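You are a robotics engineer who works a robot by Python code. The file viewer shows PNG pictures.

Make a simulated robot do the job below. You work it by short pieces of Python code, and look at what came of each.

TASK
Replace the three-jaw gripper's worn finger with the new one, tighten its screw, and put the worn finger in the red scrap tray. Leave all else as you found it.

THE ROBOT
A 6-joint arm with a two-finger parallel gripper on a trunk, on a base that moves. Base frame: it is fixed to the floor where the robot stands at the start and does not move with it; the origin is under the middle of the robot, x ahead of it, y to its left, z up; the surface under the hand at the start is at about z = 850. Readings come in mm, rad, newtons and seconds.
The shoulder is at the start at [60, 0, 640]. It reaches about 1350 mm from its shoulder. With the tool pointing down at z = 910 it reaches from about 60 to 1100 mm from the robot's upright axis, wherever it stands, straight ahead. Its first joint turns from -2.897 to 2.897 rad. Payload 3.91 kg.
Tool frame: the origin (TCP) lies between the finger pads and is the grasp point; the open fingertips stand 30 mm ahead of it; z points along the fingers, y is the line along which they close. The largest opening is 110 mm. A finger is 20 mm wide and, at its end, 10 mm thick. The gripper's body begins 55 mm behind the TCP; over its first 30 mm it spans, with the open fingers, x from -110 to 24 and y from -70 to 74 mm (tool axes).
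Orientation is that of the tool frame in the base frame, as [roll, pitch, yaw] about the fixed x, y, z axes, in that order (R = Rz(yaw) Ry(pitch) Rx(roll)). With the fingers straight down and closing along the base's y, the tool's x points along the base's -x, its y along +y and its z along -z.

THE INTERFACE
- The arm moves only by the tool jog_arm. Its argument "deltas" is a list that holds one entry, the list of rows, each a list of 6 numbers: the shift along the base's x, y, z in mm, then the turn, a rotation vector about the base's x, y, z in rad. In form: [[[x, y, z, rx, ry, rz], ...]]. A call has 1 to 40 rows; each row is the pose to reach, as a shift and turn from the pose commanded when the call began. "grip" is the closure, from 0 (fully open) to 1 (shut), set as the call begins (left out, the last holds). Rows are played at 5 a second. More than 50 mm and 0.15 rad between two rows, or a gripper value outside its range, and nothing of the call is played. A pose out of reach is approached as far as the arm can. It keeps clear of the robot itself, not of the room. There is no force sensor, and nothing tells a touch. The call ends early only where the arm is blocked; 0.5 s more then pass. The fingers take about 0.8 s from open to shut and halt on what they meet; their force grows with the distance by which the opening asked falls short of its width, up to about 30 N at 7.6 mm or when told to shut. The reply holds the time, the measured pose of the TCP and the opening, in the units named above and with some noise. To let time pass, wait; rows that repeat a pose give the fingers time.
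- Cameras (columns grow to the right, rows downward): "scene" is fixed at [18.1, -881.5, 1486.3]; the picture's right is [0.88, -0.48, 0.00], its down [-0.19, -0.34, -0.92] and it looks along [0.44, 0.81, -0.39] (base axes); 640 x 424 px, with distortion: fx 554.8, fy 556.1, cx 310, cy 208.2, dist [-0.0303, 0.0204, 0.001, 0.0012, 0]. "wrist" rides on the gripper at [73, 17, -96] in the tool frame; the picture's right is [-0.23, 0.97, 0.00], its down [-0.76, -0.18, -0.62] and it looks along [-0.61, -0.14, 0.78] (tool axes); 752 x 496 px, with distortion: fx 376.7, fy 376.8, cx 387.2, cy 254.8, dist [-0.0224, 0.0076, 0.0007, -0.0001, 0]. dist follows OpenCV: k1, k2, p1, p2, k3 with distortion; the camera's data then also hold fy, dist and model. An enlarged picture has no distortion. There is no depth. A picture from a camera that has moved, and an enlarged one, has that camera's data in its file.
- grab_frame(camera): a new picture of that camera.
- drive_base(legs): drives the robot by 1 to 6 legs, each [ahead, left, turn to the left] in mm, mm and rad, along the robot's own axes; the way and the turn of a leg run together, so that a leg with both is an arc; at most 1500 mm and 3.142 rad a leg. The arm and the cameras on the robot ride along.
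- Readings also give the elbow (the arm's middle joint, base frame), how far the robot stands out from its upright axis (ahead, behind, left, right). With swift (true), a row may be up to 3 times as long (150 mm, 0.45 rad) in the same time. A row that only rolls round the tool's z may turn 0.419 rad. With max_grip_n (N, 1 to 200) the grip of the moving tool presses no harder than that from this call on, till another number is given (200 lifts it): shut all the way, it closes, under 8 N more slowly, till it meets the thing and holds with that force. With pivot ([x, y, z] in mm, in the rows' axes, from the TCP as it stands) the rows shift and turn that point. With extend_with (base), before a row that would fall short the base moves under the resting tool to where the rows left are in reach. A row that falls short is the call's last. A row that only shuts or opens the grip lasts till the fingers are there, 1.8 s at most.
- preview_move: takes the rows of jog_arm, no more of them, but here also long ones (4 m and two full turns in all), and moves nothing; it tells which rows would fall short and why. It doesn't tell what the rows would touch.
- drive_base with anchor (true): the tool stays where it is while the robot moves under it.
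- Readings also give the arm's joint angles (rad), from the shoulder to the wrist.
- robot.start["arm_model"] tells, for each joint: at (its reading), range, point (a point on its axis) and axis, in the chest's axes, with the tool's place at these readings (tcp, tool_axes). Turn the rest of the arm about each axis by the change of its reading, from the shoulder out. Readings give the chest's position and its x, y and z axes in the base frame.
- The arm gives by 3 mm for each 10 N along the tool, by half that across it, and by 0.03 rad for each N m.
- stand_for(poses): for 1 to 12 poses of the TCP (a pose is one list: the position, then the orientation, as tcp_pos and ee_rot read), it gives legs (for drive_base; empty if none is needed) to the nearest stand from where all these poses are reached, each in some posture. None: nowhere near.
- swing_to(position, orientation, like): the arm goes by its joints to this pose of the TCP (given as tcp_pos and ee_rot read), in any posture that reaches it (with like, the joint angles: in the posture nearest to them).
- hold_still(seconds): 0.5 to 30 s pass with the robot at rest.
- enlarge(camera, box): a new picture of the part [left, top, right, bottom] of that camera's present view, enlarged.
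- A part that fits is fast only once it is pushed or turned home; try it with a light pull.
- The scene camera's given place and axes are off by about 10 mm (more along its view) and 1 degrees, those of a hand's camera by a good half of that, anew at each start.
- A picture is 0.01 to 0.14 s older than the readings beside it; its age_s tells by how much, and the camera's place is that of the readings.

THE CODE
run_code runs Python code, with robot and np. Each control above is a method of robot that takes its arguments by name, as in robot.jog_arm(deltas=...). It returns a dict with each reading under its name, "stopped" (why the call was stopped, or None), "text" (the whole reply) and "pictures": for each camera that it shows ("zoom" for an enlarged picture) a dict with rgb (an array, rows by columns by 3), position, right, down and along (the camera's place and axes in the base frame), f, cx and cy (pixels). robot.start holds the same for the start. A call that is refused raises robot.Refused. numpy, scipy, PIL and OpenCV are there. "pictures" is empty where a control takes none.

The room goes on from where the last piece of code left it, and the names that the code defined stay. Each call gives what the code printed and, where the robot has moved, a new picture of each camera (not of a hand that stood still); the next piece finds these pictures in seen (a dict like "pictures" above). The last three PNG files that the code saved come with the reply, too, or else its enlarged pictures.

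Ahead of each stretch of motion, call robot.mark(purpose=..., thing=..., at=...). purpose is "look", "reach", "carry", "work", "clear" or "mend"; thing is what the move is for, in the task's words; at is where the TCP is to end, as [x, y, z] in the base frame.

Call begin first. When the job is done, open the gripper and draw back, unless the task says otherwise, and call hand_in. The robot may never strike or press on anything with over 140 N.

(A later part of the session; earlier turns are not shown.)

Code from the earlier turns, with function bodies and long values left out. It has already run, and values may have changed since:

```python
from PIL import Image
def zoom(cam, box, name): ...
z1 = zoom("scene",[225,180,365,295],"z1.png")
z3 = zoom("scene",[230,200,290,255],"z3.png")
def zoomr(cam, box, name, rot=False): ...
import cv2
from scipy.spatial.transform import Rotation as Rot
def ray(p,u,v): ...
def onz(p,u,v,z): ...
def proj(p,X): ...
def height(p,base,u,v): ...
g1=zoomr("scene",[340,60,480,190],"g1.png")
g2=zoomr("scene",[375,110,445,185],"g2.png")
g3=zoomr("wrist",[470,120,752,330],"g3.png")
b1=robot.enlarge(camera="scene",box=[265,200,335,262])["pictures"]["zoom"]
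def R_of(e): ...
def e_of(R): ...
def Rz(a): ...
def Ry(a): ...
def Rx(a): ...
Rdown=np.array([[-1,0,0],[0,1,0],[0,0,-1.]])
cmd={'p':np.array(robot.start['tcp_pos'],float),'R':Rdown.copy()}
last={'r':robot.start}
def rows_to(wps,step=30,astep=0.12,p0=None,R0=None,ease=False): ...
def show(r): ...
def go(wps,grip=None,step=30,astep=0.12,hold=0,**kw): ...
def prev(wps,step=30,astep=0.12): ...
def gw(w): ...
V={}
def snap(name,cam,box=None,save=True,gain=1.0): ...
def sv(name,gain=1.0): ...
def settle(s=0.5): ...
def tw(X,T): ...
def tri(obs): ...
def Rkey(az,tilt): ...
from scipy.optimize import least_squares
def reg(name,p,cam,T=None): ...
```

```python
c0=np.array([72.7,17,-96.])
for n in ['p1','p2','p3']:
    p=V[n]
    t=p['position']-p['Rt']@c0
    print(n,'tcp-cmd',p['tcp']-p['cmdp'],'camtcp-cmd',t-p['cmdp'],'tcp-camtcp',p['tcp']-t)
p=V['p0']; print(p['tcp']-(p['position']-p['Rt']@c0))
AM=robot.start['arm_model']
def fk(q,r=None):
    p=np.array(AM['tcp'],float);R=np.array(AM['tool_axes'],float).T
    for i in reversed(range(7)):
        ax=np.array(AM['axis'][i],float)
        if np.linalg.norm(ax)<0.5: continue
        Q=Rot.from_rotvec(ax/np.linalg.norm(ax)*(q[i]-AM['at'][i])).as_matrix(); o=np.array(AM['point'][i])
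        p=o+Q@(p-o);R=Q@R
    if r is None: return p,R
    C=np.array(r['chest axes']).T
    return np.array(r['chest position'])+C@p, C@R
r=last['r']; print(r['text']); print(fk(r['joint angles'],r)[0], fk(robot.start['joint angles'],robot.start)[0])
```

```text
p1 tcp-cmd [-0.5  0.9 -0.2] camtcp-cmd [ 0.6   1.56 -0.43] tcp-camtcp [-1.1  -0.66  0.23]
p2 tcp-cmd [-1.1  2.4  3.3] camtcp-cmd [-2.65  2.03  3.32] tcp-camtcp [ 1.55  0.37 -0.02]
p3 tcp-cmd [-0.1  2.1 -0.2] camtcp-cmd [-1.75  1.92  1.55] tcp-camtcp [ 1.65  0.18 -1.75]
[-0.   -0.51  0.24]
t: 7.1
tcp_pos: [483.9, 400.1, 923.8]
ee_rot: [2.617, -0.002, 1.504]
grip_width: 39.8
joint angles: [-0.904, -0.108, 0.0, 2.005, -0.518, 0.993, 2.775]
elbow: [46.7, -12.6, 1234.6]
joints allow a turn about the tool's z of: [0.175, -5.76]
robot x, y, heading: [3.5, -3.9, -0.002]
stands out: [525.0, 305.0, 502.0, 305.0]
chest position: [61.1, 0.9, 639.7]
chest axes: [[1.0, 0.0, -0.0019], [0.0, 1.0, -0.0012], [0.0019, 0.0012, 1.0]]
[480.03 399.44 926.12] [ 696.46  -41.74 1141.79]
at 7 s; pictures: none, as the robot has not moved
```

```python
OBS={
'Y1':[('z3',246,239),('p2b',114,357),('p3b',319,466)],
'Y2':[('z3',391,209),('p2b',602,422)],
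'Y3':[('z3',239,229),('p2b',120,274),('p3b',306,412)],
'Y4':[('z3',381,203),('p2b',616,345)],
'Y5':[('z3',181,158),('p3a',156,388)],
'Y6':[('z3',321,134),('p3a',650,152)],
'Y7':[('z3',327,143),('p3a',657,232)],
'H1':[('z3',238,316),('p2a',369,206)],
'H2':[('z3',281,311),('p2a',494,233)],
'NF1':[('z3',312,317),('p2a',552,311)],
'NF2':[('z3',303,297),('p2a',586,184)],
'PS1':[('z3',358,381),('p2c',124,149)],
'PS2':[('p1c',704,107),('p2c',647,165)],
'PS3':[('z1',295,360),('p1b',120,186)],
'SCR':[('b1',186,208),('p1a',325,288)],
'PIN':[('b1',227,216),('p1a',446,398)],
'WF1':[('b1',153,220),('p1a',329,123)],
'WF2':[('b1',168,239),('p1a',199,245)],
'KT':[('z3',186,119),('p3a',220,83)],
'TL':[('s3a',504,126),('p3d',229,44)],
'TL2':[('s3a',507,161),('p3d',166,42)],
}
TOBS=[('p3c',417,71,1,-1),('p3c',512,315,-1,-1),('p3a',467,290,1,1),('g3',170,69,1,1)]
SOBS=[]
Rc0=Rot.from_rotvec([-0.4772,-0.6035,1.7241]).as_matrix()
def camR(p): 
    M=np.array([p['right'],p['down'],p['along']]).T
    U,_,Wt=np.linalg.svd(M); return U@Wt
def key_of(n):
    p=V[n]
    return 'scene' if p['cam']=='scene' else tuple(np.round(p['position'],1))
def pj(p,o,R,X):
    d=R.T@(X-o); x,y=d[0]/d[2],d[1]/d[2]
    if 'dist' in p:
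        k1,k2,p1,p2,k3=p['dist']; r2=x*x+y*y; s=1+k1*r2+k2*r2*r2
        x,y=x*s+2*p1*x*y+p2*(r2+2*x*x), y*s+p1*(r2+2*y*y)+2*p2*x*y
    return np.array([p['cx']+p['f']*x,p['cy']+p.get('fy',p['f'])*y])
def BA(mode,sig_p=0.3,sig_r=0.001,verbose=True):
    names=list(OBS); keys=sorted({key_of(o[0]) for n in names for o in OBS[n]}-{'scene'})
    X0=np.array([tri([(V[a],u,v) for a,u,v in OBS[n]])[0] for n in names])
    def unpack(x):
        return x[:3],x[3:6],x[6:9],x[9:12],x[12:15],x[15:15+6*len(keys)].reshape(-1,6),x[15+6*len(keys):].reshape(-1,3)
    def campose(n,x):
        dc,dr,sc,sr,fg,dv,X=unpack(x); p=V[n]
        if p['cam']=='scene': return p['position']+sc, Rot.from_rotvec(sr).as_matrix()@camR(p)
        Rt=camR(p)@Rc0.T
        t=p['position']-Rt@c0 if mode=='cam' else p['tcp']
        k=keys.index(key_of(n)); t=t+dv[k,:3]; Rt=Rot.from_rotvec(dv[k,3:]).as_matrix()@Rt
        return t+Rt@(c0+dc), Rt@Rot.from_rotvec(dr).as_matrix()@Rc0
    def res(x,det=False):
        dc,dr,sc,sr,fg,dv,X=unpack(x); out=[];D=[]
        for i,n in enumerate(names):
            for a,u,v in OBS[n]:
                o,R=campose(a,x); e=pj(V[a],o,R,X[i])-(u,v); s=1.0 if V[a]['cam']=='scene' else 2.0
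                out+=list(e/s); D.append((n,a,e))
        for a,u,v,sx,sy in TOBS:
            P=np.array([sx*(10+fg[0]),sy*(V[a]['w']/2+fg[1]),30+fg[2]])
            e=pj(V[a],c0+dc,Rot.from_rotvec(dr).as_matrix()@Rc0,P)-(u,v); out+=list(e/3); D.append(('T',a,e))
        out+=list(dc/4)+list(dr/0.008)+list(sc/10)+list(sr/0.015)+list(fg/np.array([0.7,1,0.5]))
        out+=list((dv/np.array([sig_p]*3+[sig_r]*3)).ravel())
        return D if det else np.array(out)
    x0=np.r_[np.zeros(15+6*len(keys)),X0.ravel()]
    s=least_squares(res,x0,x_scale='jac')
    dc,dr,sc,sr,fg,dv,X=unpack(s.x)
    cov=np.linalg.inv(s.jac.T@s.jac); sd=np.sqrt(np.diag(cov))
    print(mode,'cost',s.cost,'dc',dc,'+-',sd[:3],'dr',dr*1000,'sc',sc,'sr',sr*1000,'fg',fg)
    if verbose:
        for k,d in zip(keys,dv): print(k,d[:3],d[3:]*1000)
        for n,Xi in zip(names,X): print(n,Xi)
        for d in res(s.x,True):
            if np.abs(d[2]).max()>2.5: print(d)
    return dict(dc=dc,dr=dr,sc=sc,sr=sr,fg=fg,X=dict(zip(names,X)),dv=dict(zip(keys,dv)),mode=mode)
A1=BA('cam');A2=BA('tcp')
```

```text
cam cost 11.04970385685399 dc [ 1.51  2.29 -2.45] +- [1.12 0.92 1.52] dr [-9.78 -7.14 -1.89] sc [ -8.79  -9.87 -10.44] sr [ 0.53 -7.19 -3.72] fg [-0.11  1.25 -0.18]
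(np.float64(453.8), np.float64(474.5), np.float64(1017.3)) [-0.28 -0.17 -0.02] [-0.22  0.36 -0.18]
(np.float64(474.3), np.float64(371.2), np.float64(1096.9)) [0.37 0.18 0.05] [ 0.22 -0.63  0.08]
(np.float64(480.9), np.float64(187.7), np.float64(1140.4)) [-0.09 -0.   -0.02] [-0.03  0.19 -0.02]
Y1 [504.99 315.17 864.81]
Y2 [556.35 311.31 866.13]
Y3 [505.5  322.84 865.13]
Y4 [556.54 318.75 865.54]
Y5 [510.75 386.33 865.12]
Y6 [562.25 382.02 865.22]
Y7 [561.4  374.4  865.15]
H1 [482.6  270.12 860.93]
H2 [496.36 267.03 860.86]
NF1 [503.1  257.67 861.16]
NF2 [506.6  272.91 860.98]
PS1 [493.17 199.88 866.4 ]
PS2 [628.24 190.01 869.  ]
PS3 [482.35  55.12 864.72]
SCR [500.06 127.25 945.3 ]
PIN [514.4  126.11 939.63]
WF1 [492.12 135.78 939.19]
WF2 [490.67 120.14 939.3 ]
KT [522.43 408.72 869.14]
TL [627.02 403.77 878.79]
TL2 [627.96 402.94 861.42]
tcp cost 11.307141079916523 dc [ 1.42  2.96 -1.47] +- [1.11 0.91 1.51] dr [ -6.18 -10.65   2.44] sc [-16.32  -6.54  -8.83] sr [-3.65 -9.52 -9.6 ] fg [-0.19  1.15 -0.25]
(np.float64(453.8), np.float64(474.5), np.float64(1017.3)) [-0.27 -0.19  0.04] [-0.25  0.28 -0.2 ]
(np.float64(474.3), np.float64(371.2), np.float64(1096.9)) [ 0.2   0.21 -0.07] [ 0.33 -0.26 -0.04]
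(np.float64(480.9), np.float64(187.7), np.float64(1140.4)) [ 0.09 -0.02  0.04] [-0.01 -0.13 -0.04]
Y1 [506.41 314.19 861.95]
Y2 [558.03 310.11 863.43]
Y3 [506.97 321.9  862.25]
Y4 [558.27 317.59 862.78]
Y5 [512.68 385.47 861.97]
Y6 [564.26 381.   862.12]
Y7 [563.36 373.36 862.08]
H1 [483.59 268.89 858.39]
H2 [497.41 265.74 858.36]
NF1 [504.13 256.31 858.73]
NF2 [507.75 271.62 858.44]
PS1 [493.74 198.29 864.35]
PS2 [629.27 187.93 866.95]
PS3 [481.8   53.07 863.53]
SCR [499.84 125.69 943.72]
PIN [514.26 124.46 938.07]
WF1 [491.9  134.28 937.53]
WF2 [490.37 118.56 937.75]
KT [524.57 407.9  865.9 ]
TL [629.24 402.55 875.69]
TL2 [630.21 401.68 858.25]
at 7 s; pictures: none, as the robot has not moved
```

```python
CAL=A1
def toolpose(p,A=None):
    A=A or CAL
    Rt=camR(p)@Rc0.T
    t=p['position']-Rt@c0 if A['mode']=='cam' else p['tcp']
    return t,Rt
def cv(n,A=None,tool=False):
    """calibrated view dict; tool=True: in the tool frame"""
    A=A or CAL; p=dict(V[n])
    if p['cam']=='scene':
        o=p['position']+A['sc']; R=Rot.from_rotvec(A['sr']).as_matrix()@camR(p)
    else:
        t,Rt=(np.zeros(3),np.eye(3)) if tool else toolpose(p,A)
        o=t+Rt@(c0+A['dc']); R=Rt@Rot.from_rotvec(A['dr']).as_matrix()@Rc0
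    p['position']=o;p['right'],p['down'],p['along']=R.T
    return p
for A in (A1,A2):
    zr=np.mean([A['X'][k][2] for k in ('Y1','Y3','Y5','Y6','Y7')])
    t,Rt=toolpose(V['p3'],A)
    P=[onz(cv(n,A),u,v,zr+2.5) for n,u,v in [('p3a',220,83),('p3a',310.5,490),('p3b',323,0),('p3b',399,350),('p2b',272,0),('p2b',240,250),('p2b',350,383),('p2b',545,406)]]
    print(A['mode'],zr)
    for X in P: print(X, Rt.T@(X-t))
    print('az',np.degrees(np.arctan2(*(P[0]-P[3])[[1,0]])))
    print('floor',tri([(cv('p3a',A),115,427),(cv('p3a',A),115,428)])[0] if 0 else '', [onz(cv('p3a',A),82,342,z) for z in (zr-14,)])
    b=A['X']['Y5']; print(height(cv('p3a',A),b,82,342), height(cv('p3a',A),onz(cv('p3a',A),177,467,zr),113,428), height(cv('z3',A),A['X']['Y1'],247,273), height(cv('z3',A),A['X']['Y7'],328,169))
```

```text
cam 865.0860122426091
[523.48 408.2  867.59] [10.91  6.01 70.51]
[520.37 371.6  867.59] [-25.82   5.5   70.12]
[520.08 366.52 867.59] [-30.91   5.56  70.14]
[516.43 325.57 867.59] [-72.     4.83  69.61]
[517.61 346.53 867.59] [-51.02   4.61  69.54]
[516.1  325.81 867.59] [-71.79   4.53  69.44]
[528.14 314.23 867.59] [-82.54  15.61  75.84]
[548.87 312.85 867.59] [-82.51  33.59  86.25]
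az 85.12553841963523
floor  [array([511.09, 386.07, 851.09])]
[510.88 386.41 851.72] [510.05 378.71 853.83] [504.79 315.26 852.21] [561.34 374.42 854.98]
tcp 862.0725298643129
[525.48 407.52 864.57] [10.07  5.75 71.81]
[522.17 370.78 864.57] [-26.81   5.08  71.33]
[521.86 365.68 864.57] [-31.92   5.11  71.33]
[517.98 324.56 864.57] [-73.2   4.2  70.7]
[519.54 345.68 864.57] [-52.03   4.3   70.81]
[517.92 324.76 864.57] [-73.01   4.14  70.66]
[530.03 313.   864.57] [-83.93  15.28  77.1 ]
[550.93 311.52 864.57] [-84.    33.42  87.61]
az 84.83483648993128
floor  [array([512.87, 385.36, 848.07])]
[512.77 385.52 848.36] [511.81 377.94 850.76] [506.3  314.24 849.36] [563.35 373.36 851.9 ]
at 7 s; pictures: none, as the robot has not moved
```

```python
reg('g1',g1,'scene',robot.start)
snap('s3b','scene',[180,145,285,215],gain=1.3,save=False)
def overlay(n,pts,name,T=None,gain=1.3,r=2,lines=()):
    p=cv(n); im=(255*(V[n]['rgb']/255.)**(1/gain)).astype(np.uint8).copy()
    def w(X): return X if T is None else T[0]+T[1]@np.array(X,float)
    for X in pts:
        u=proj(p,w(X)); cv2.circle(im,(int(round(u[0]*16)),int(round(u[1]*16))),r*16,(255,255,0),-1,cv2.LINE_AA,4)
    for a,b in lines:
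        u=proj(p,w(a));v=proj(p,w(b)); cv2.line(im,(int(u[0]*16),int(u[1]*16)),(int(v[0]*16),int(v[1]*16)),(0,255,255),1,cv2.LINE_AA,4)
    Image.fromarray(im).save(name)
def boxl(lo,hi):
    import itertools
    C=[np.array(c) for c in itertools.product(*zip(lo,hi))]
    return [(a,b) for i,a in enumerate(C) for b in C[i+1:] if np.sum(a!=b)==1]
L=boxl((-110,-35,-85),(-75,35,-55))
overlay('s3b',[(-10,20,30),(-10,-20,30)],'o1.png',toolpose(V['p3']),lines=L)
overlay('s2a',[(-10,40,30),(-10,-40,30)],'o2.png',toolpose(V['p2']),lines=L)
overlay('g1',[(10,55,30),(10,-55,30)],'o3.png',toolpose(V['p0']),lines=L)
```

```text
at 7 s; pictures: o1.png, o2.png, o3.png
```

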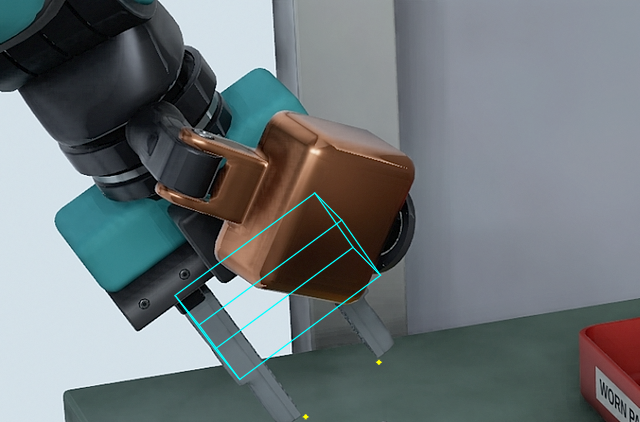

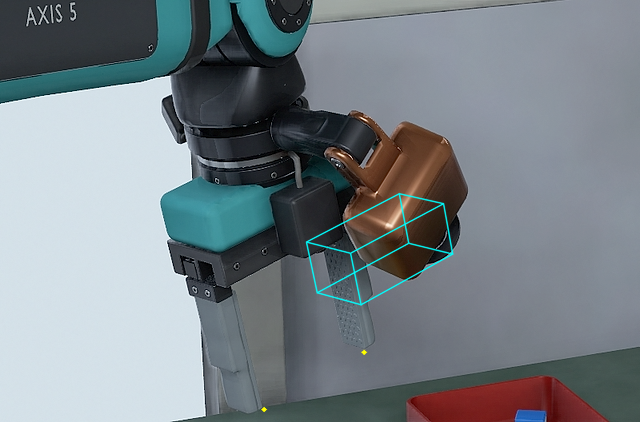

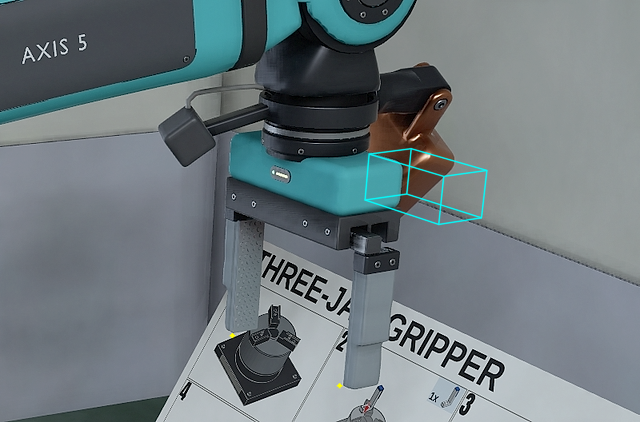

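```python
def cur(name):
    return toolpose(V[name])
def moveto_meas(pt,Rt,ref):
    """command so that the measured pose (as in view ref) becomes pt,Rt"""
    t,R=cur(ref); p=V[ref]
    return p['cmdp']+(pt-t), Rt@R.T@p['cmdR']
t,Rt=cur('p3')
G=t+Rt@np.array([-33,5.3,70.7]); print('G',G)
Rk=Rkey(85.0,30)
pp,RR=moveto_meas(G-42*Rk[:,2],Rk,'p3')
mid=pp-12*Rk[:,2]
r=go([(mid,RR,20),(pp,RR,8)],grip=gw(14),hold=2)
snap('p4','wrist',save=False)
snap('p4a','wrist',[325,135,450,218],gain=2.0)
snap('p4b','wrist',[350,220,500,320],gain=2.0)
snap('s4a','scene',[215,195,290,245],gain=1.4)
```

```text
G [520.   364.43 866.97]
t 8.4 tcp [497.5 366.  904.5] err [-3.31  1.66  2.71] rot err(mrad) [ 1.14 -0.69  3.96] w 13.8 q [-0.84, -0.122, 0.0, 2.058, -0.52, 0.939, 2.754] stopped None
at 8 s; pictures: scene, wrist, p4a.png, p4b.png, s4a.png
```

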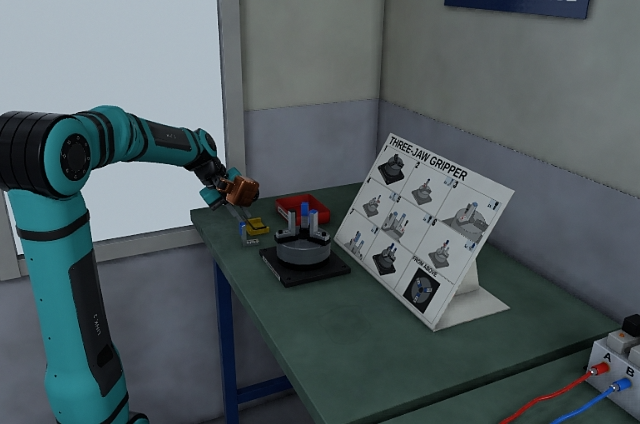

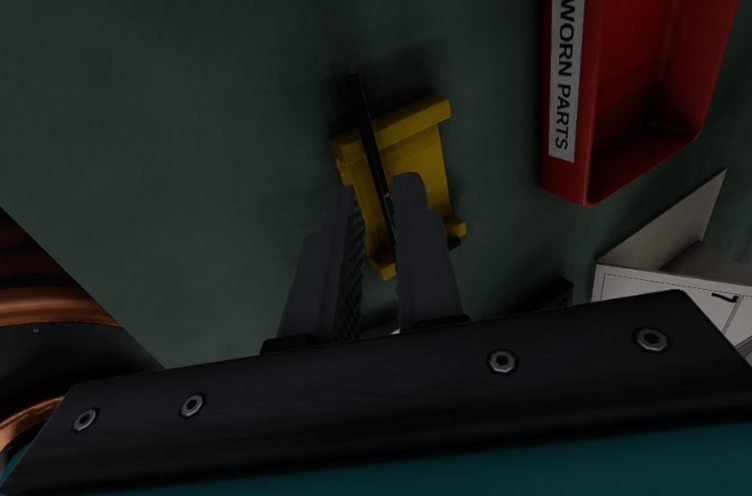

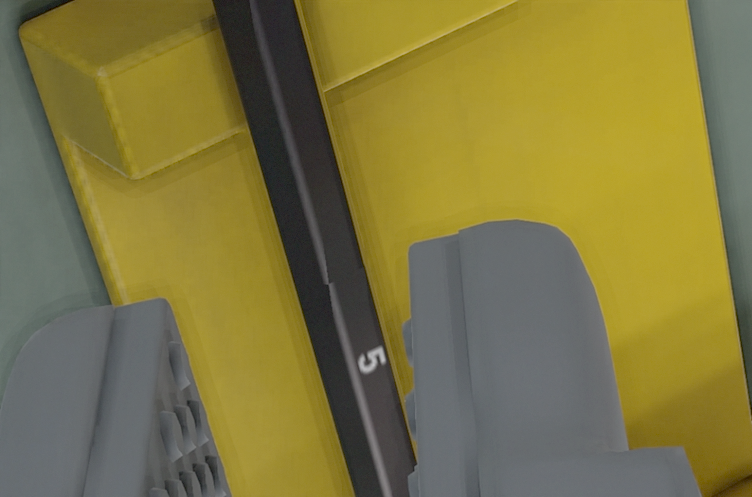

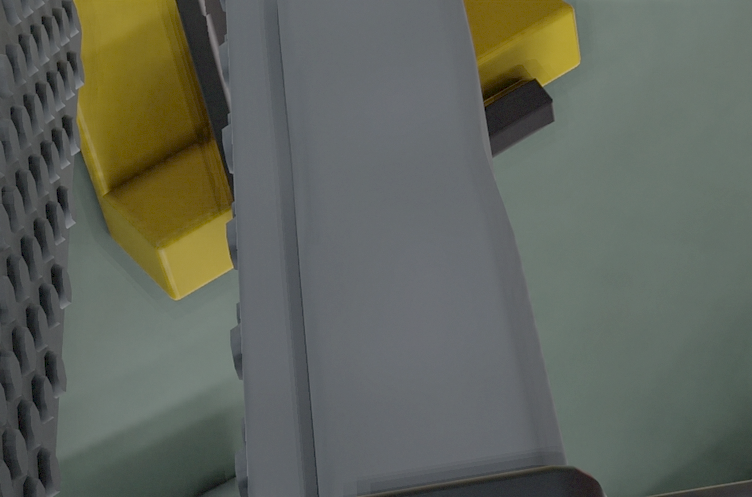

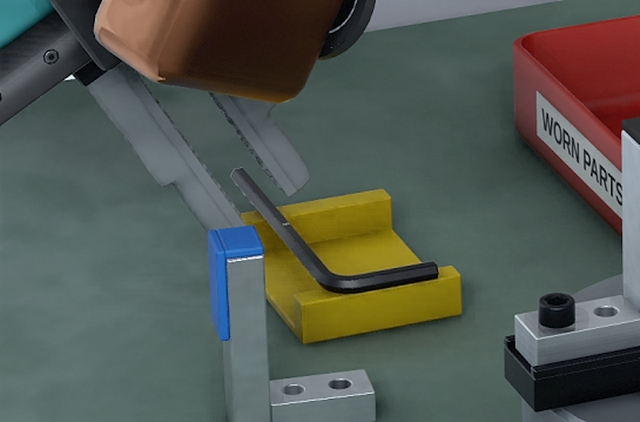

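```python
for n in ['p1','p2','p3','p4']:
    p=V[n]; t,Rt=toolpose(p,A1)
    print(n,'tcp-cmd',p['tcp']-p['cmdp'],'camtcp-cmd',t-p['cmdp'],'rot',1000*Rot.from_matrix(Rt@p['cmdR'].T).as_rotvec())
snap('p4c','wrist',[320,65,470,165],gain=2.0)
snap('p4d','wrist',[520,20,752,220],gain=1.8)
```

```text
p1 tcp-cmd [-0.5  0.9 -0.2] camtcp-cmd [ 0.44  1.53 -0.5 ] rot [-2.44  0.51  2.48]
p2 tcp-cmd [-1.1  2.4  3.3] camtcp-cmd [-2.49  2.07  3.32] rot [ 1.95 -0.66  3.66]
p3 tcp-cmd [-0.1  2.1 -0.2] camtcp-cmd [-1.73  1.92  1.56] rot [ 2.08 -1.74  2.49]
p4 tcp-cmd [-3.31  1.66  2.71] camtcp-cmd [-2.92  1.73  1.58] rot [ 1.13 -3.26  1.66]
at 8 s; pictures: p4c.png, p4d.png
```

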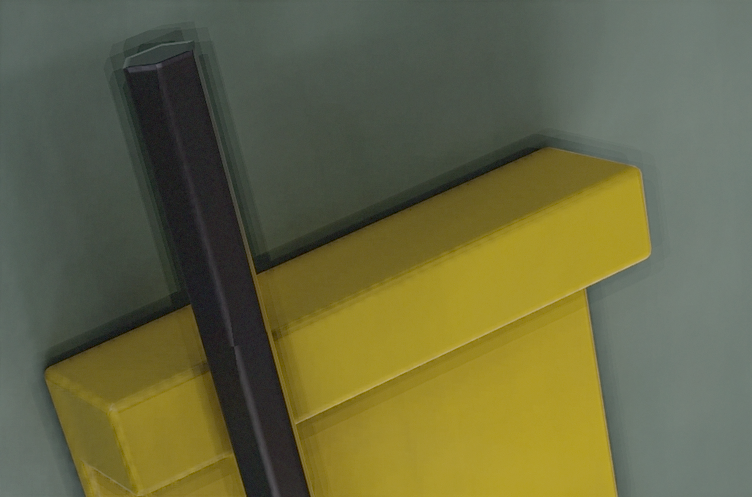

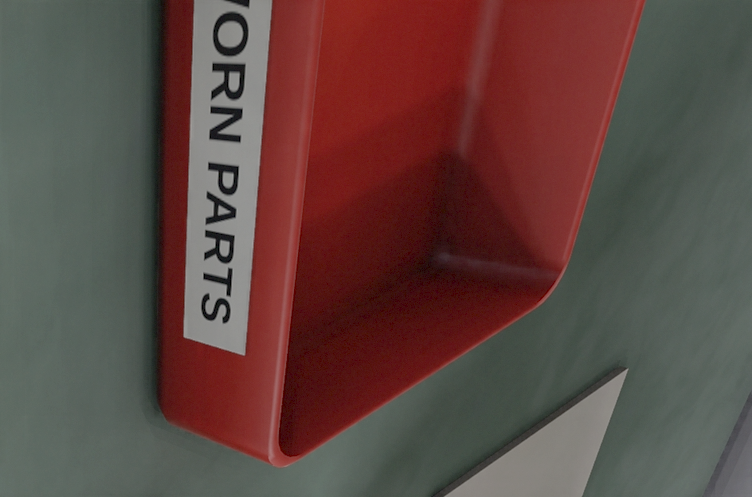

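```python
OBS['Y5']+=[('p4c',114,408)]; OBS['Y6']+=[('p4c',640,168)]; OBS['Y7']+=[('p4c',651,257)]
OBS['Y8']=[('p3a',177,467),('p4a',134,179)]
OBS['Y9']=[('p3a',82,342),('p4c',45,370)]
OBS['Y10']=[('p3a',557,120),('p4c',546,147)]
OBS['Y1']+=[('p4b',175,299)]; OBS['Y3']+=[('p4b',160,247)]; OBS['Y2']+=[('p4b',580,63)]
OBS['KT']=[('z3',186,121),('p3a',220,83),('p4c',159,55)]
OBS['TL3']=[('p3d',208,379),('p4d',245,355)]
OBS['TL4']=[('p3d',158,360),('p4d',183,338)]
OBS['BD']=[('p3d',558,373),('p4d',627,368)]
OBS['K5']=[('p3b',353,66),('p4a',372,360)]
TOBS+=[('p4a',167,298,1,-1),('p4a',410,244,1,1)]
A1=BA('cam');A2=BA('tcp',verbose=False)
CAL=A1
for A in (A1,A2):
    zr=np.mean([A['X'][k][2] for k in ('Y1','Y3','Y5','Y6','Y7','Y8')])
    t,Rt=toolpose(V['p4'],A)
    P=[onz(cv(n,A),u,v,zr+2.5) for n,u,v in [('p4c',159,55),('p4a',256,0),('p4a',376,450)]]
    print(A['mode'],zr)
    for X in P: print(X, Rt.T@(X-t))
    print('rail',Rt.T@(A['X']['Y8']-t),Rt.T@(A['X']['Y7']-t),'K5',Rt.T@(A['X']['K5']-t))
```

```text
cam cost 16.064112802853913 dc [ 0.79  1.54 -1.71] +- [0.87 0.7  1.14] dr [-13.63  -5.72  -3.22] sc [ -9.59 -11.04 -12.45] sr [ 2.08 -6.02 -5.3 ] fg [-0.22  1.03 -0.23]
(np.float64(453.8), np.float64(474.5), np.float64(1017.3)) [-0.17 -0.08 -0.12] [-0.14  0.34 -0.53]
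(np.float64(471.0), np.float64(441.5), np.float64(994.9)) [-0.14 -0.06  0.13] [-0.11 -0.04  0.48]
(np.float64(474.3), np.float64(371.2), np.float64(1096.9)) [0.37 0.16 0.01] [ 0.22 -0.58 -0.03]
(np.float64(480.9), np.float64(187.7), np.float64(1140.4)) [-0.06 -0.   -0.01] [-0.02  0.16 -0.04]
Y1 [505.54 314.79 863.82]
Y2 [556.97 310.94 864.78]
Y3 [506.06 322.43 864.29]
Y4 [557.19 318.37 864.42]
Y5 [511.38 385.85 864.22]
Y6 [562.9  381.51 864.23]
Y7 [562.13 373.87 864.21]
H1 [483.18 269.75 859.87]
H2 [496.94 266.65 859.78]
NF1 [503.69 257.28 860.05]
NF2 [507.19 272.52 859.89]
PS1 [493.72 199.55 865.18]
PS2 [628.52 190.3  868.77]
PS3 [482.89  55.09 863.02]
SCR [500.6  126.93 943.9 ]
PIN [514.98 125.81 938.18]
WF1 [492.64 135.49 937.8 ]
WF2 [491.2  119.83 937.9 ]
KT [523.25 408.02 867.7 ]
TL [627.96 403.27 877.84]
TL2 [628.9  402.48 860.46]
Y8 [510.3  378.92 865.17]
Y9 [511.02 386.12 851.42]
Y10 [562.07 382.03 851.81]
TL3 [625.18 320.07 875.71]
TL4 [629.32 316.24 855.25]
BD [864.71 176.65 857.76]
K5 [519.5  360.94 870.56]
tcp cost 29.253105806845696 dc [ 1.89  2.48 -0.09] +- [0.87 0.7  1.13] dr [ -6.42 -16.52  -1.88] sc [ -8.96  -5.85 -12.79] sr [-0.48 -6.58 -6.49] fg [-0.16  0.98 -0.03]
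cam 864.3213177345087
[523.79 407.86 866.82] [43.94  0.84 42.69]
[522.02 386.25 866.82] [22.26  0.95 42.77]
[518.9  351.9  866.82] [-12.24   0.86  42.75]
rail [13.92 -9.42 38.68] [13.45 35.15 65.61] K5 [-3.19  2.57 39.41]
tcp 863.0718856556563
[524.38 407.   865.57] [43.24  0.54 45.27]
[522.52 385.1  865.57] [21.26  0.6  45.32]
[519.24 350.16 865.57] [-13.83   0.42  45.25]
rail [13.56 -9.43 41.2 ] [12.76 35.02 68.43] K5 [-4.5   2.42 43.31]
at 8 s; pictures: none, as the robot has not moved
```

```python
t,Rt=cur('p4')
pp=cmd['p']+Rt@np.array([0,1.0,18.0])
robot.mark(purpose="reach",thing="hex key",at=[float(x) for x in pp])
r=go([(pp,cmd['R'],6)],grip=gw(11),hold=1)
r=go([(pp,cmd['R'])],grip=1.0,hold=2)
snap('p5','wrist',save=False)
snap('p5a','wrist',[310,140,460,240],gain=2.0)
snap('p5b','wrist',[380,215,505,298],gain=2.0)
snap('s5a','scene',[220,200,290,245],gain=1.4)
p=V['p5']; t,Rt=toolpose(p); print(t,t-p['cmdp'],1000*Rot.from_matrix(Rt@p['cmdR'].T).as_rotvec())
```

```text
t 9.8 tcp [509.1 363.1 887.7] err [-1.56 -0.36  0.99] rot err(mrad) [ 0.15 -0.6   3.96] w 10.9 q [-0.822, -0.106, 0.0, 2.07, -0.525, 0.908, 2.752] stopped None
t 10.7 tcp [509.1 363.5 887.8] err [-1.56  0.04  1.09] rot err(mrad) [1.32 1.3  2.96] w 4.4 q [-0.822, -0.105, 0.0, 2.068, -0.525, 0.909, 2.751] stopped None
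[508.34 364.86 887.54] [-2.32  1.4   0.83] [-1.56  1.73  3.1 ]
at 11 s; pictures: scene, wrist, p5a.png, p5b.png, s5a.png
```

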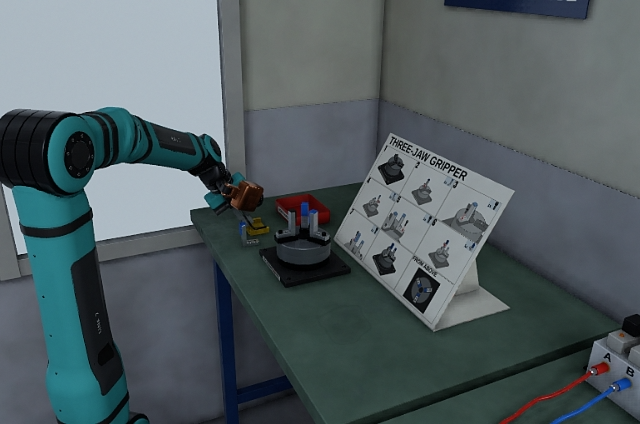

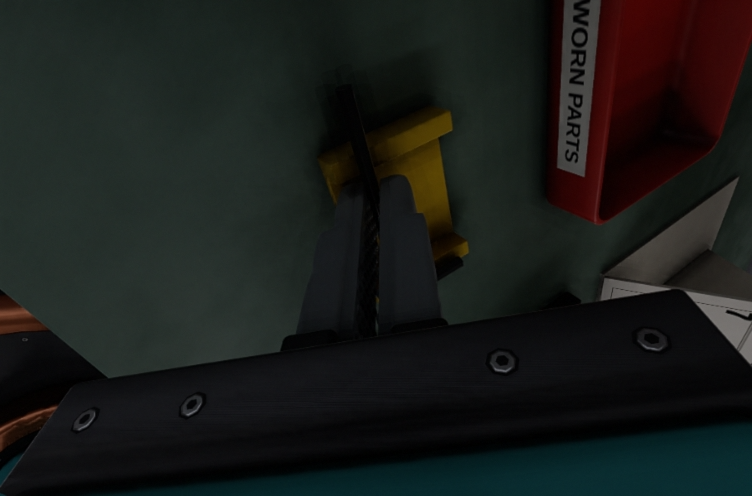

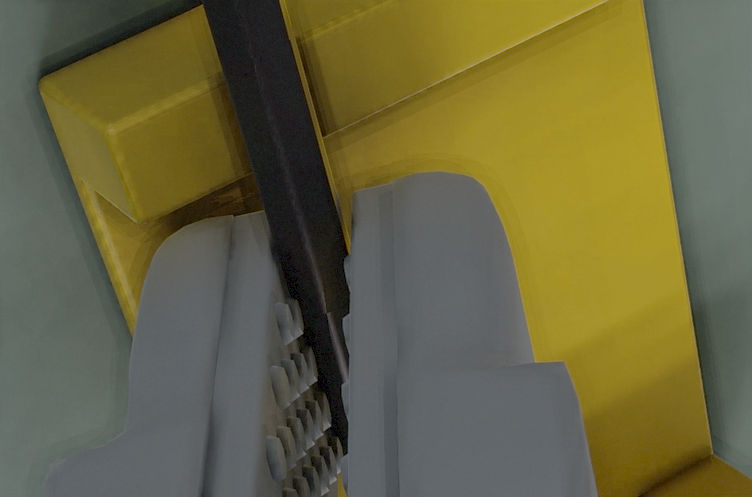

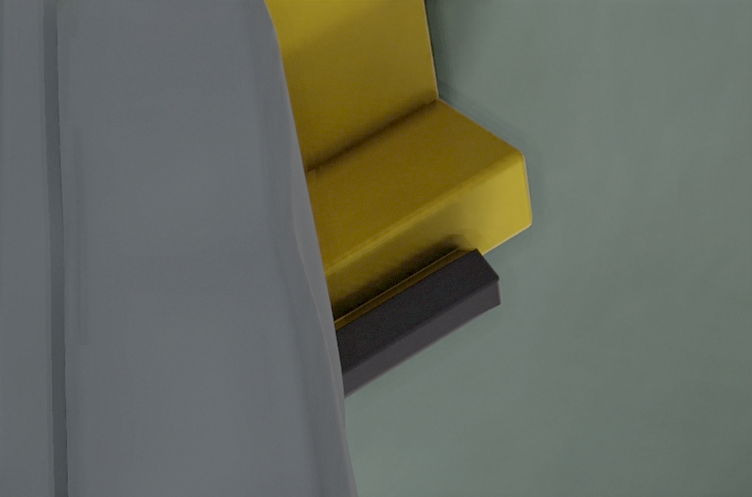

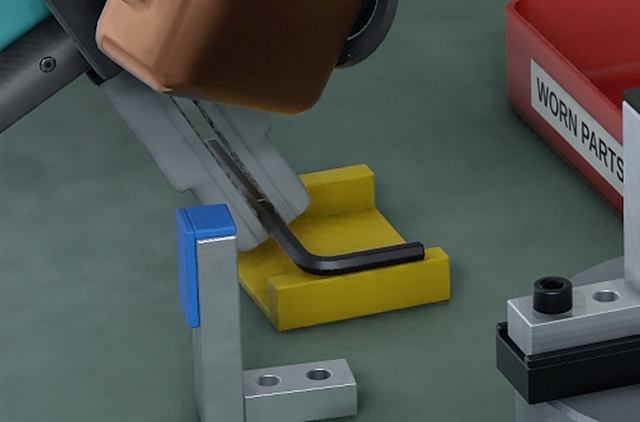

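```python
def ortho(n,center,half,z=None,px=600,gain=2.2,A=None,Rax=None,stretch=None):
    """top view of plane z: image up = +y, right = +x"""
    p=cv(n,A); c=np.array(center,float)
    g=(np.arange(px)+0.5)/px*2*half-half
    gx,gy=np.meshgrid(g,-g)
    ex,ey=(np.array([1,0,0.]),np.array([0,1,0.])) if Rax is None else Rax
    P=c+gx[...,None]*ex+gy[...,None]*ey
    d=P-p['position']; zz=d@p['along']; x=d@p['right']/zz; y=d@p['down']/zz
    if 'dist' in p:
        k1,k2,p1,p2,k3=p['dist']; r2=x*x+y*y; s=1+k1*r2+k2*r2*r2
        x,y=x*s+2*p1*x*y+p2*(r2+2*x*x), y*s+p1*(r2+2*y*y)+2*p2*x*y
    im=cv2.remap(V[n]['rgb'],(p['cx']+p['f']*x).astype(np.float32),(p['cy']+p.get('fy',p['f'])*y).astype(np.float32),cv2.INTER_CUBIC)
    im=im/255.
    if stretch: im=np.clip(im/stretch,0,1)
    return (255*im**(1/gain)).astype(np.uint8)
S=CAL['X']['SCR']
im=ortho('p1a',S,7.5,stretch=0.25,gain=1.6); Image.fromarray(im).save('o1.png')
im=ortho('p1a',[510,126.5,938],25,px=800,gain=1.6); Image.fromarray(im).save('o2.png')
im=ortho('p1b',[550,124,938],75,px=900,gain=1.6); Image.fromarray(im).save('o3.png')
```

```text
at 11 s; pictures: o1.png, o2.png, o3.png
```

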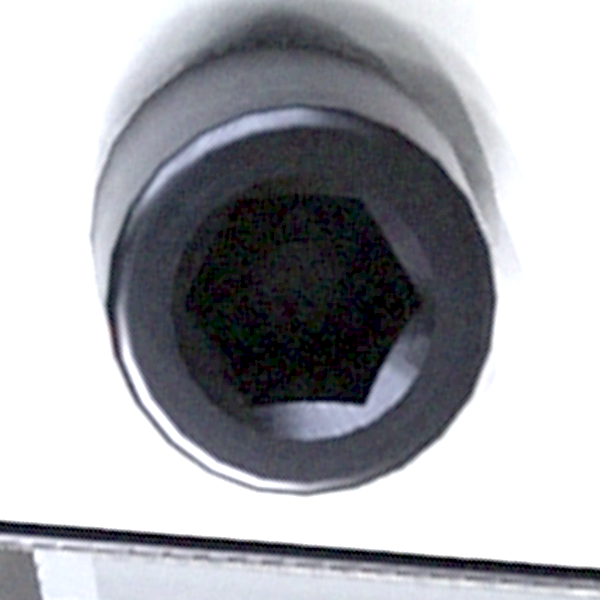

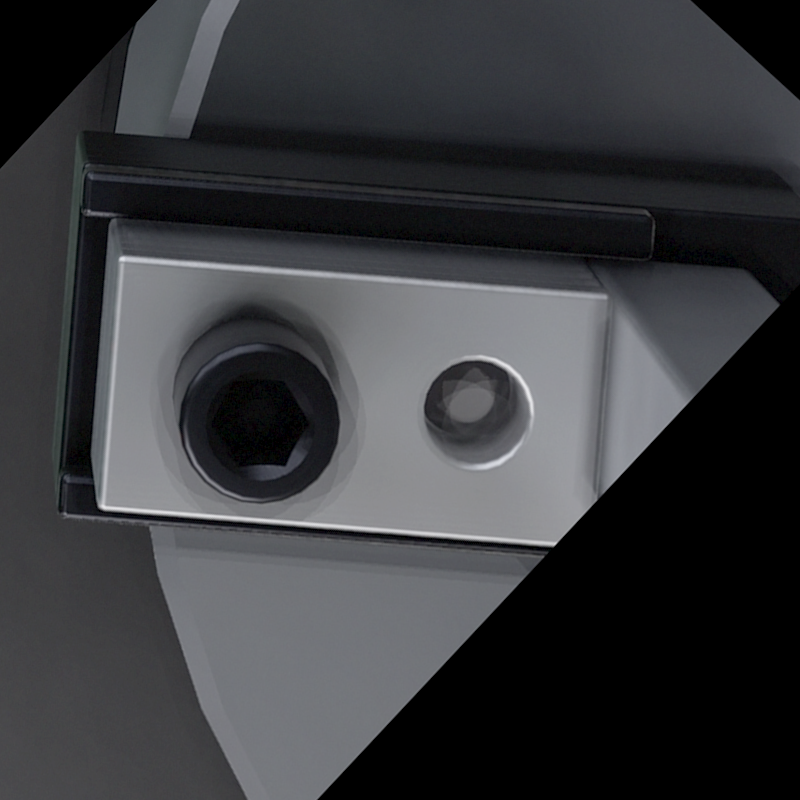

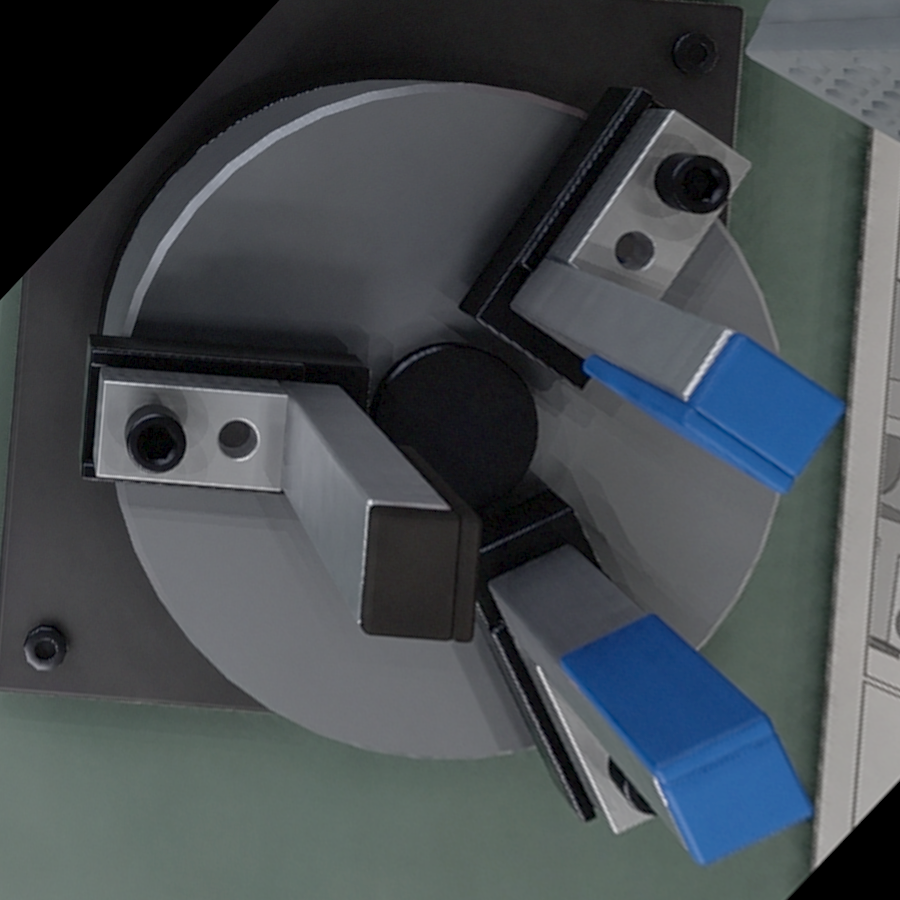

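```python
OBS['Y5']+=[('p5a',110,128)]; OBS['Y8']+=[('p5a',137,222)]; OBS['Y9']+=[('p5a',39,80)]
OBS['Y2']+=[('p5b',532,224),('s5a',450,255)]; OBS['Y4']+=[('p5b',523,153),('s5a',439,248)]
OBS['Y1']+=[('s5a',277,289)];OBS['Y6']+=[('s5a',367,163)]
OBS['H1']+=[('s5a',268,380)];OBS['H2']+=[('s5a',318,374)]
A1=BA('cam',verbose=True); CAL=A1
t,Rt=cur('p5')
X,e=tri([(cv('p5b'),488,277),(cv('s5a'),423,251)]); print('tip',X,e,Rt.T@(X-t))
snap('p5c','wrist',[310,70,435,153],gain=2.2)
def Ruse(alpha,tilt=30): return Rz(alpha-90)@Ry(90)@Ry(-tilt)@Rz(-90)@Rdown
print(Ruse(181))
```

```text
cam cost 32.40443313050814 dc [-0.13  1.96 -2.37] +- [0.81 0.63 1.13] dr [-11.99   1.12  -0.28] sc [-10.74 -12.04 -13.45] sr [ 4.07 -3.07 -7.22] fg [-0.28  1.06 -0.33]
(np.float64(453.8), np.float64(474.5), np.float64(1017.3)) [-0.23  0.16 -0.26] [ 0.    0.47 -0.52]
(np.float64(471.0), np.float64(441.5), np.float64(994.9)) [-0.2   0.34 -0.25] [0.23 0.11 0.46]
(np.float64(474.3), np.float64(371.2), np.float64(1096.9)) [0.47 0.21 0.01] [ 0.31 -0.72  0.  ]
(np.float64(480.9), np.float64(187.7), np.float64(1140.4)) [-0.03 -0.01 -0.01] [-0.04  0.09 -0.01]
(np.float64(481.8), np.float64(440.5), np.float64(979.0)) [-0.   -0.69  0.52] [-0.29 -0.12 -0.08]
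Y1 [505.36 315.39 863.25]
Y2 [556.97 311.37 863.74]
Y3 [505.92 322.98 863.7 ]
Y4 [557.38 318.82 863.41]
Y5 [511.32 386.22 863.78]
Y6 [562.94 381.96 863.85]
Y7 [562.21 374.24 863.59]
H1 [482.81 270.31 859.3 ]
H2 [496.53 267.23 859.18]
NF1 [503.38 257.75 859.25]
NF2 [506.93 273.   859.11]
PS1 [493.33 199.97 864.3 ]
PS2 [628.41 190.33 867.15]
PS3 [481.83  54.89 862.23]
SCR [500.23 126.8  943.1 ]
PIN [514.63 125.67 937.34]
WF1 [492.21 135.44 937.02]
WF2 [490.72 119.7  937.12]
KT [523.25 408.38 867.29]
TL [628.29 403.61 877.15]
TL2 [629.22 402.94 859.68]
Y8 [510.   379.68 865.3 ]
Y9 [511.11 386.33 850.48]
Y10 [562.02 382.61 851.41]
TL3 [625.24 320.48 874.85]
TL4 [629.39 316.79 854.3 ]
BD [864.55 177.69 855.7 ]
K5 [519.47 361.22 869.97]
('Y2', 'p5b', array([2.71, 0.59]))
('Y3', 'p2b', array([2.64, 0.69]))
tip [549.78 313.29 866.08] [np.float64(0.07109725442994325), np.float64(0.07109725442988242)] [-47.71  28.93  41.53]
[[-1.   -0.01  0.02]
 [-0.02  0.5  -0.87]
 [ 0.   -0.87 -0.5 ]]
at 11 s; pictures: p5c.png
```

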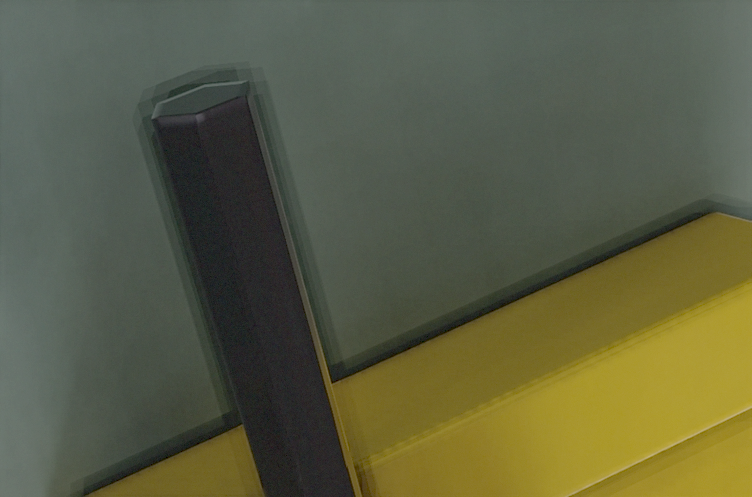

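```python
tipT=np.array([-47.7,28.9,41.5])
pickKey=dict(p=cmd['p'].copy(),R=cmd['R'].copy(),t=cur('p5')[0],Rt=cur('p5')[1])
S=np.array([500.3,126.8,943.4])
off=np.array([-1.5,1.5,1.0])   # measured - commanded
Ru=Ruse(181)
ph=S+[0,0,14]-Ru@tipT-off; print(ph)
def slerp(Ra,Rb,s): return Rot.from_rotvec(s*Rot.from_matrix(Rb@Ra.T).as_rotvec()).as_matrix()@Ra
p0=cmd['p'].copy();R0=cmd['R'].copy()
wps=[(p0+[0,0,12],R0,6),(p0+[-3,0,50],R0,25),([480,300,1000],slerp(R0,Ru,0.35)),([455,195,1025],slerp(R0,Ru,0.8)),(ph+[0,8,15],Ru),(ph,Ru,9)]
r=prev(wps,step=30,astep=0.13)
print(r.keys())
# joint solution estimate
def ik(pt,Rt,q0):
    idx=[0,1,3,4,5,6]
    def f(x):
        q=np.zeros(7);q[idx]=x; p,R=fk(q,last['r'])
        return np.r_[p-pt,200*Rot.from_matrix(R@Rt.T).as_rotvec()]
    s=least_squares(f,np.array(q0)[idx]); q=np.zeros(7);q[idx]=s.x; return q
q=last['r']['joint angles']
for w in wps: q=ik(np.array(w[0]),w[1],q); print(q)
for a in (200,220,241,260,280,300):
    R=Ruse(a); q=ik(S-R@tipT,R,q); print(a,q)
```

```text
[ 453.73  145.95 1002.18]
24 every row is in reach
dict_keys(['stopped', 'text', 'every row is in reach', 'pictures'])
[-0.81 -0.1   0.    2.05 -0.51  0.92  2.73]
[-0.82 -0.12  0.    2.   -0.49  0.99  2.7 ]
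[-0.74 -0.11  0.    1.84 -0.32  1.5   1.88]
[-0.7  -0.1   0.    1.88 -0.59  1.92  1.02]
[-0.7  -0.12  0.    1.99 -0.81  1.96  0.64]
[-0.69 -0.12  0.    2.02 -0.81  1.93  0.65]
200 [-0.73 -0.23  0.    2.14 -0.94  1.71  0.48]
220 [-0.73 -0.36  0.    2.23 -1.06  1.44  0.28]
241 [-0.63 -0.49  0.    2.32 -1.11  1.07  0.02]
260 [-0.44 -0.57  0.    2.36 -0.98  0.65 -0.36]
280 [-0.17 -0.58  0.    2.36  0.01  0.31 -1.59]
300 [ 0.05 -0.51  0.    2.33  0.99  0.6  -2.79]
at 11 s; pictures: scene, wrist
```

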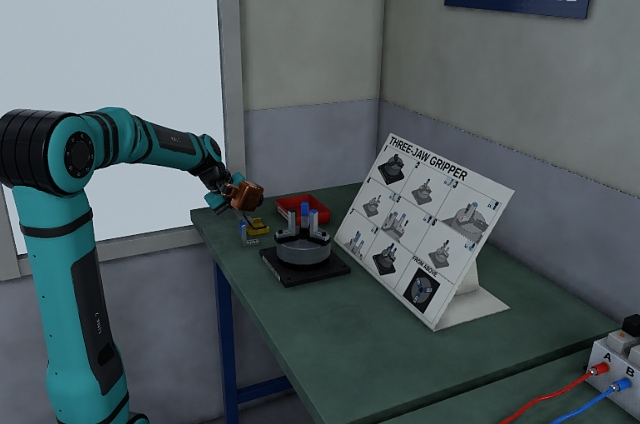

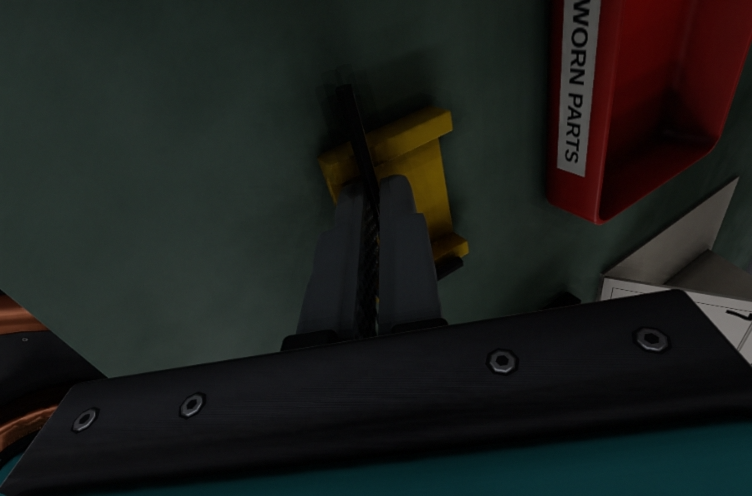

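```python
robot.mark(purpose="carry",thing="hex key to the worn finger's screw",at=[float(x) for x in ph])
r=go(wps,step=30,astep=0.13,hold=3)
def rep(n):
    p=V[n]; t,Rt=toolpose(p); print(n,'pose',t,'-cmd',t-p['cmdp'],'rot',1000*Rot.from_matrix(Rt@p['cmdR'].T).as_rotvec())
def boxat(cam,X,w,name=None):
    n='_'+cam; snap(n,cam,save=False); u=proj(cv(n),X)
    H,W=V[n]['rgb'].shape[:2]; h=w*H/W
    l=min(max(u[0]-w/2,0),W-w); tp=min(max(u[1]-h/2,0),H-h)
    return [l,tp,l+w,tp+h]
snap('p6','wrist',save=False); rep('p6')
snap('p6a','wrist',boxat('wrist',S+[0,0,6],125),gain=2.0)
snap('s6a','scene',boxat('scene',S+[0,0,14],60),gain=1.5)
```

```text
t 16.2 tcp [ 453.1  147.  1005. ] err [-0.63  1.05  2.82] rot err(mrad) [ 2.59  1.04 -0.86] w 4.3 q [-0.695, -0.127, 0.0, 2.012, -0.808, 1.939, 0.653] stopped None
p6 pose [ 452.63  146.75 1003.38] -cmd [-1.1  0.8  1.2] rot [ 1.62 -0.   -0.61]
at 16 s; pictures: scene, wrist, p6a.png, s6a.png
```

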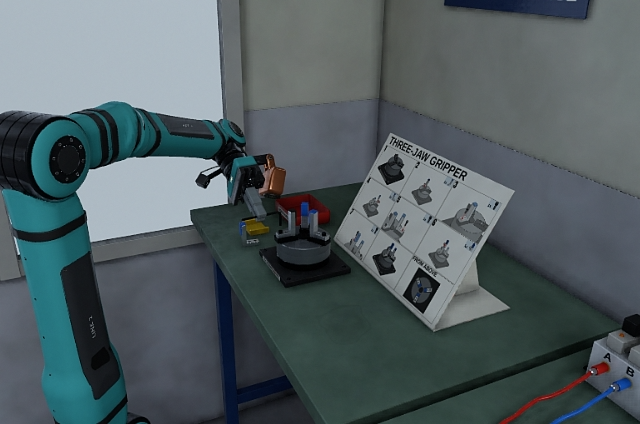

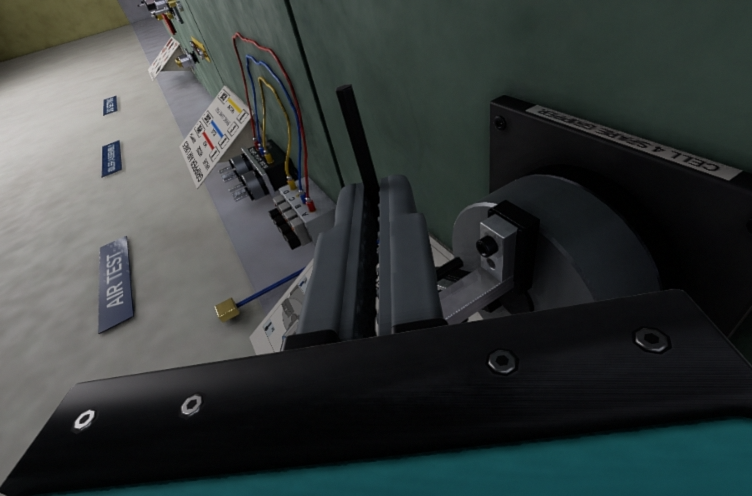

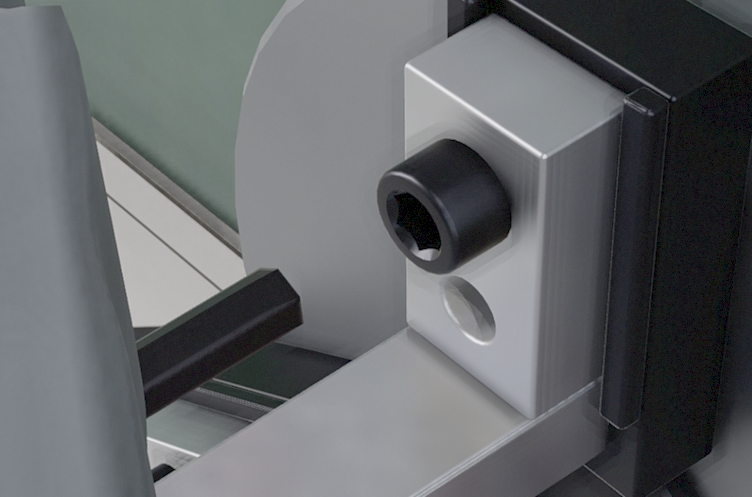

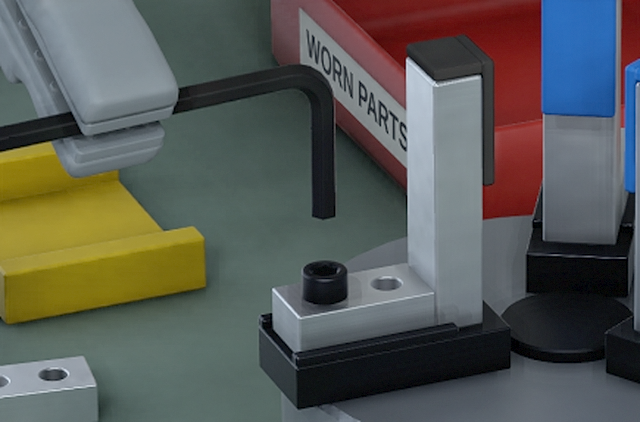

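```python
snap('p6b','wrist',[470,85,595,168],gain=2.0,save=False)
def crop(n,box,name,k=4,gain=1.8,stretch=None,lines=(),pts=(),T=None,view=None):
    p=view or cv(n); l,t,r_,b=box
    im=V[n]['rgb'][t:b,l:r_]/255.
    if stretch: im=np.clip(im/stretch,0,1)
    im=cv2.resize((255*im**(1/gain)).astype(np.uint8),None,fx=k,fy=k,interpolation=cv2.INTER_CUBIC)
    def w(X): return np.array(X,float) if T is None else T[0]+T[1]@np.array(X,float)
    def uv(X):
        u=(proj(p,w(X))-[l,t]+0.5)*k-0.5; return (int(round(u[0]*16)),int(round(u[1]*16)))
    for a,b_ in lines: cv2.line(im,uv(a),uv(b_),(0,255,255),1,cv2.LINE_AA,4)
    for X in pts: cv2.circle(im,uv(X),32,(255,255,0),-1,cv2.LINE_AA,4)
    if name: Image.fromarray(im).save(name)
    return im
crop('p6a',[230,120,530,340],'o1.png',k=3,gain=2.2)
crop('s6a',[270,170,420,320],'o2.png',k=5,gain=2.0)
sv('p6b',2.0)
```

```text
at 16 s; pictures: o1.png, o2.png, p6b.png
```

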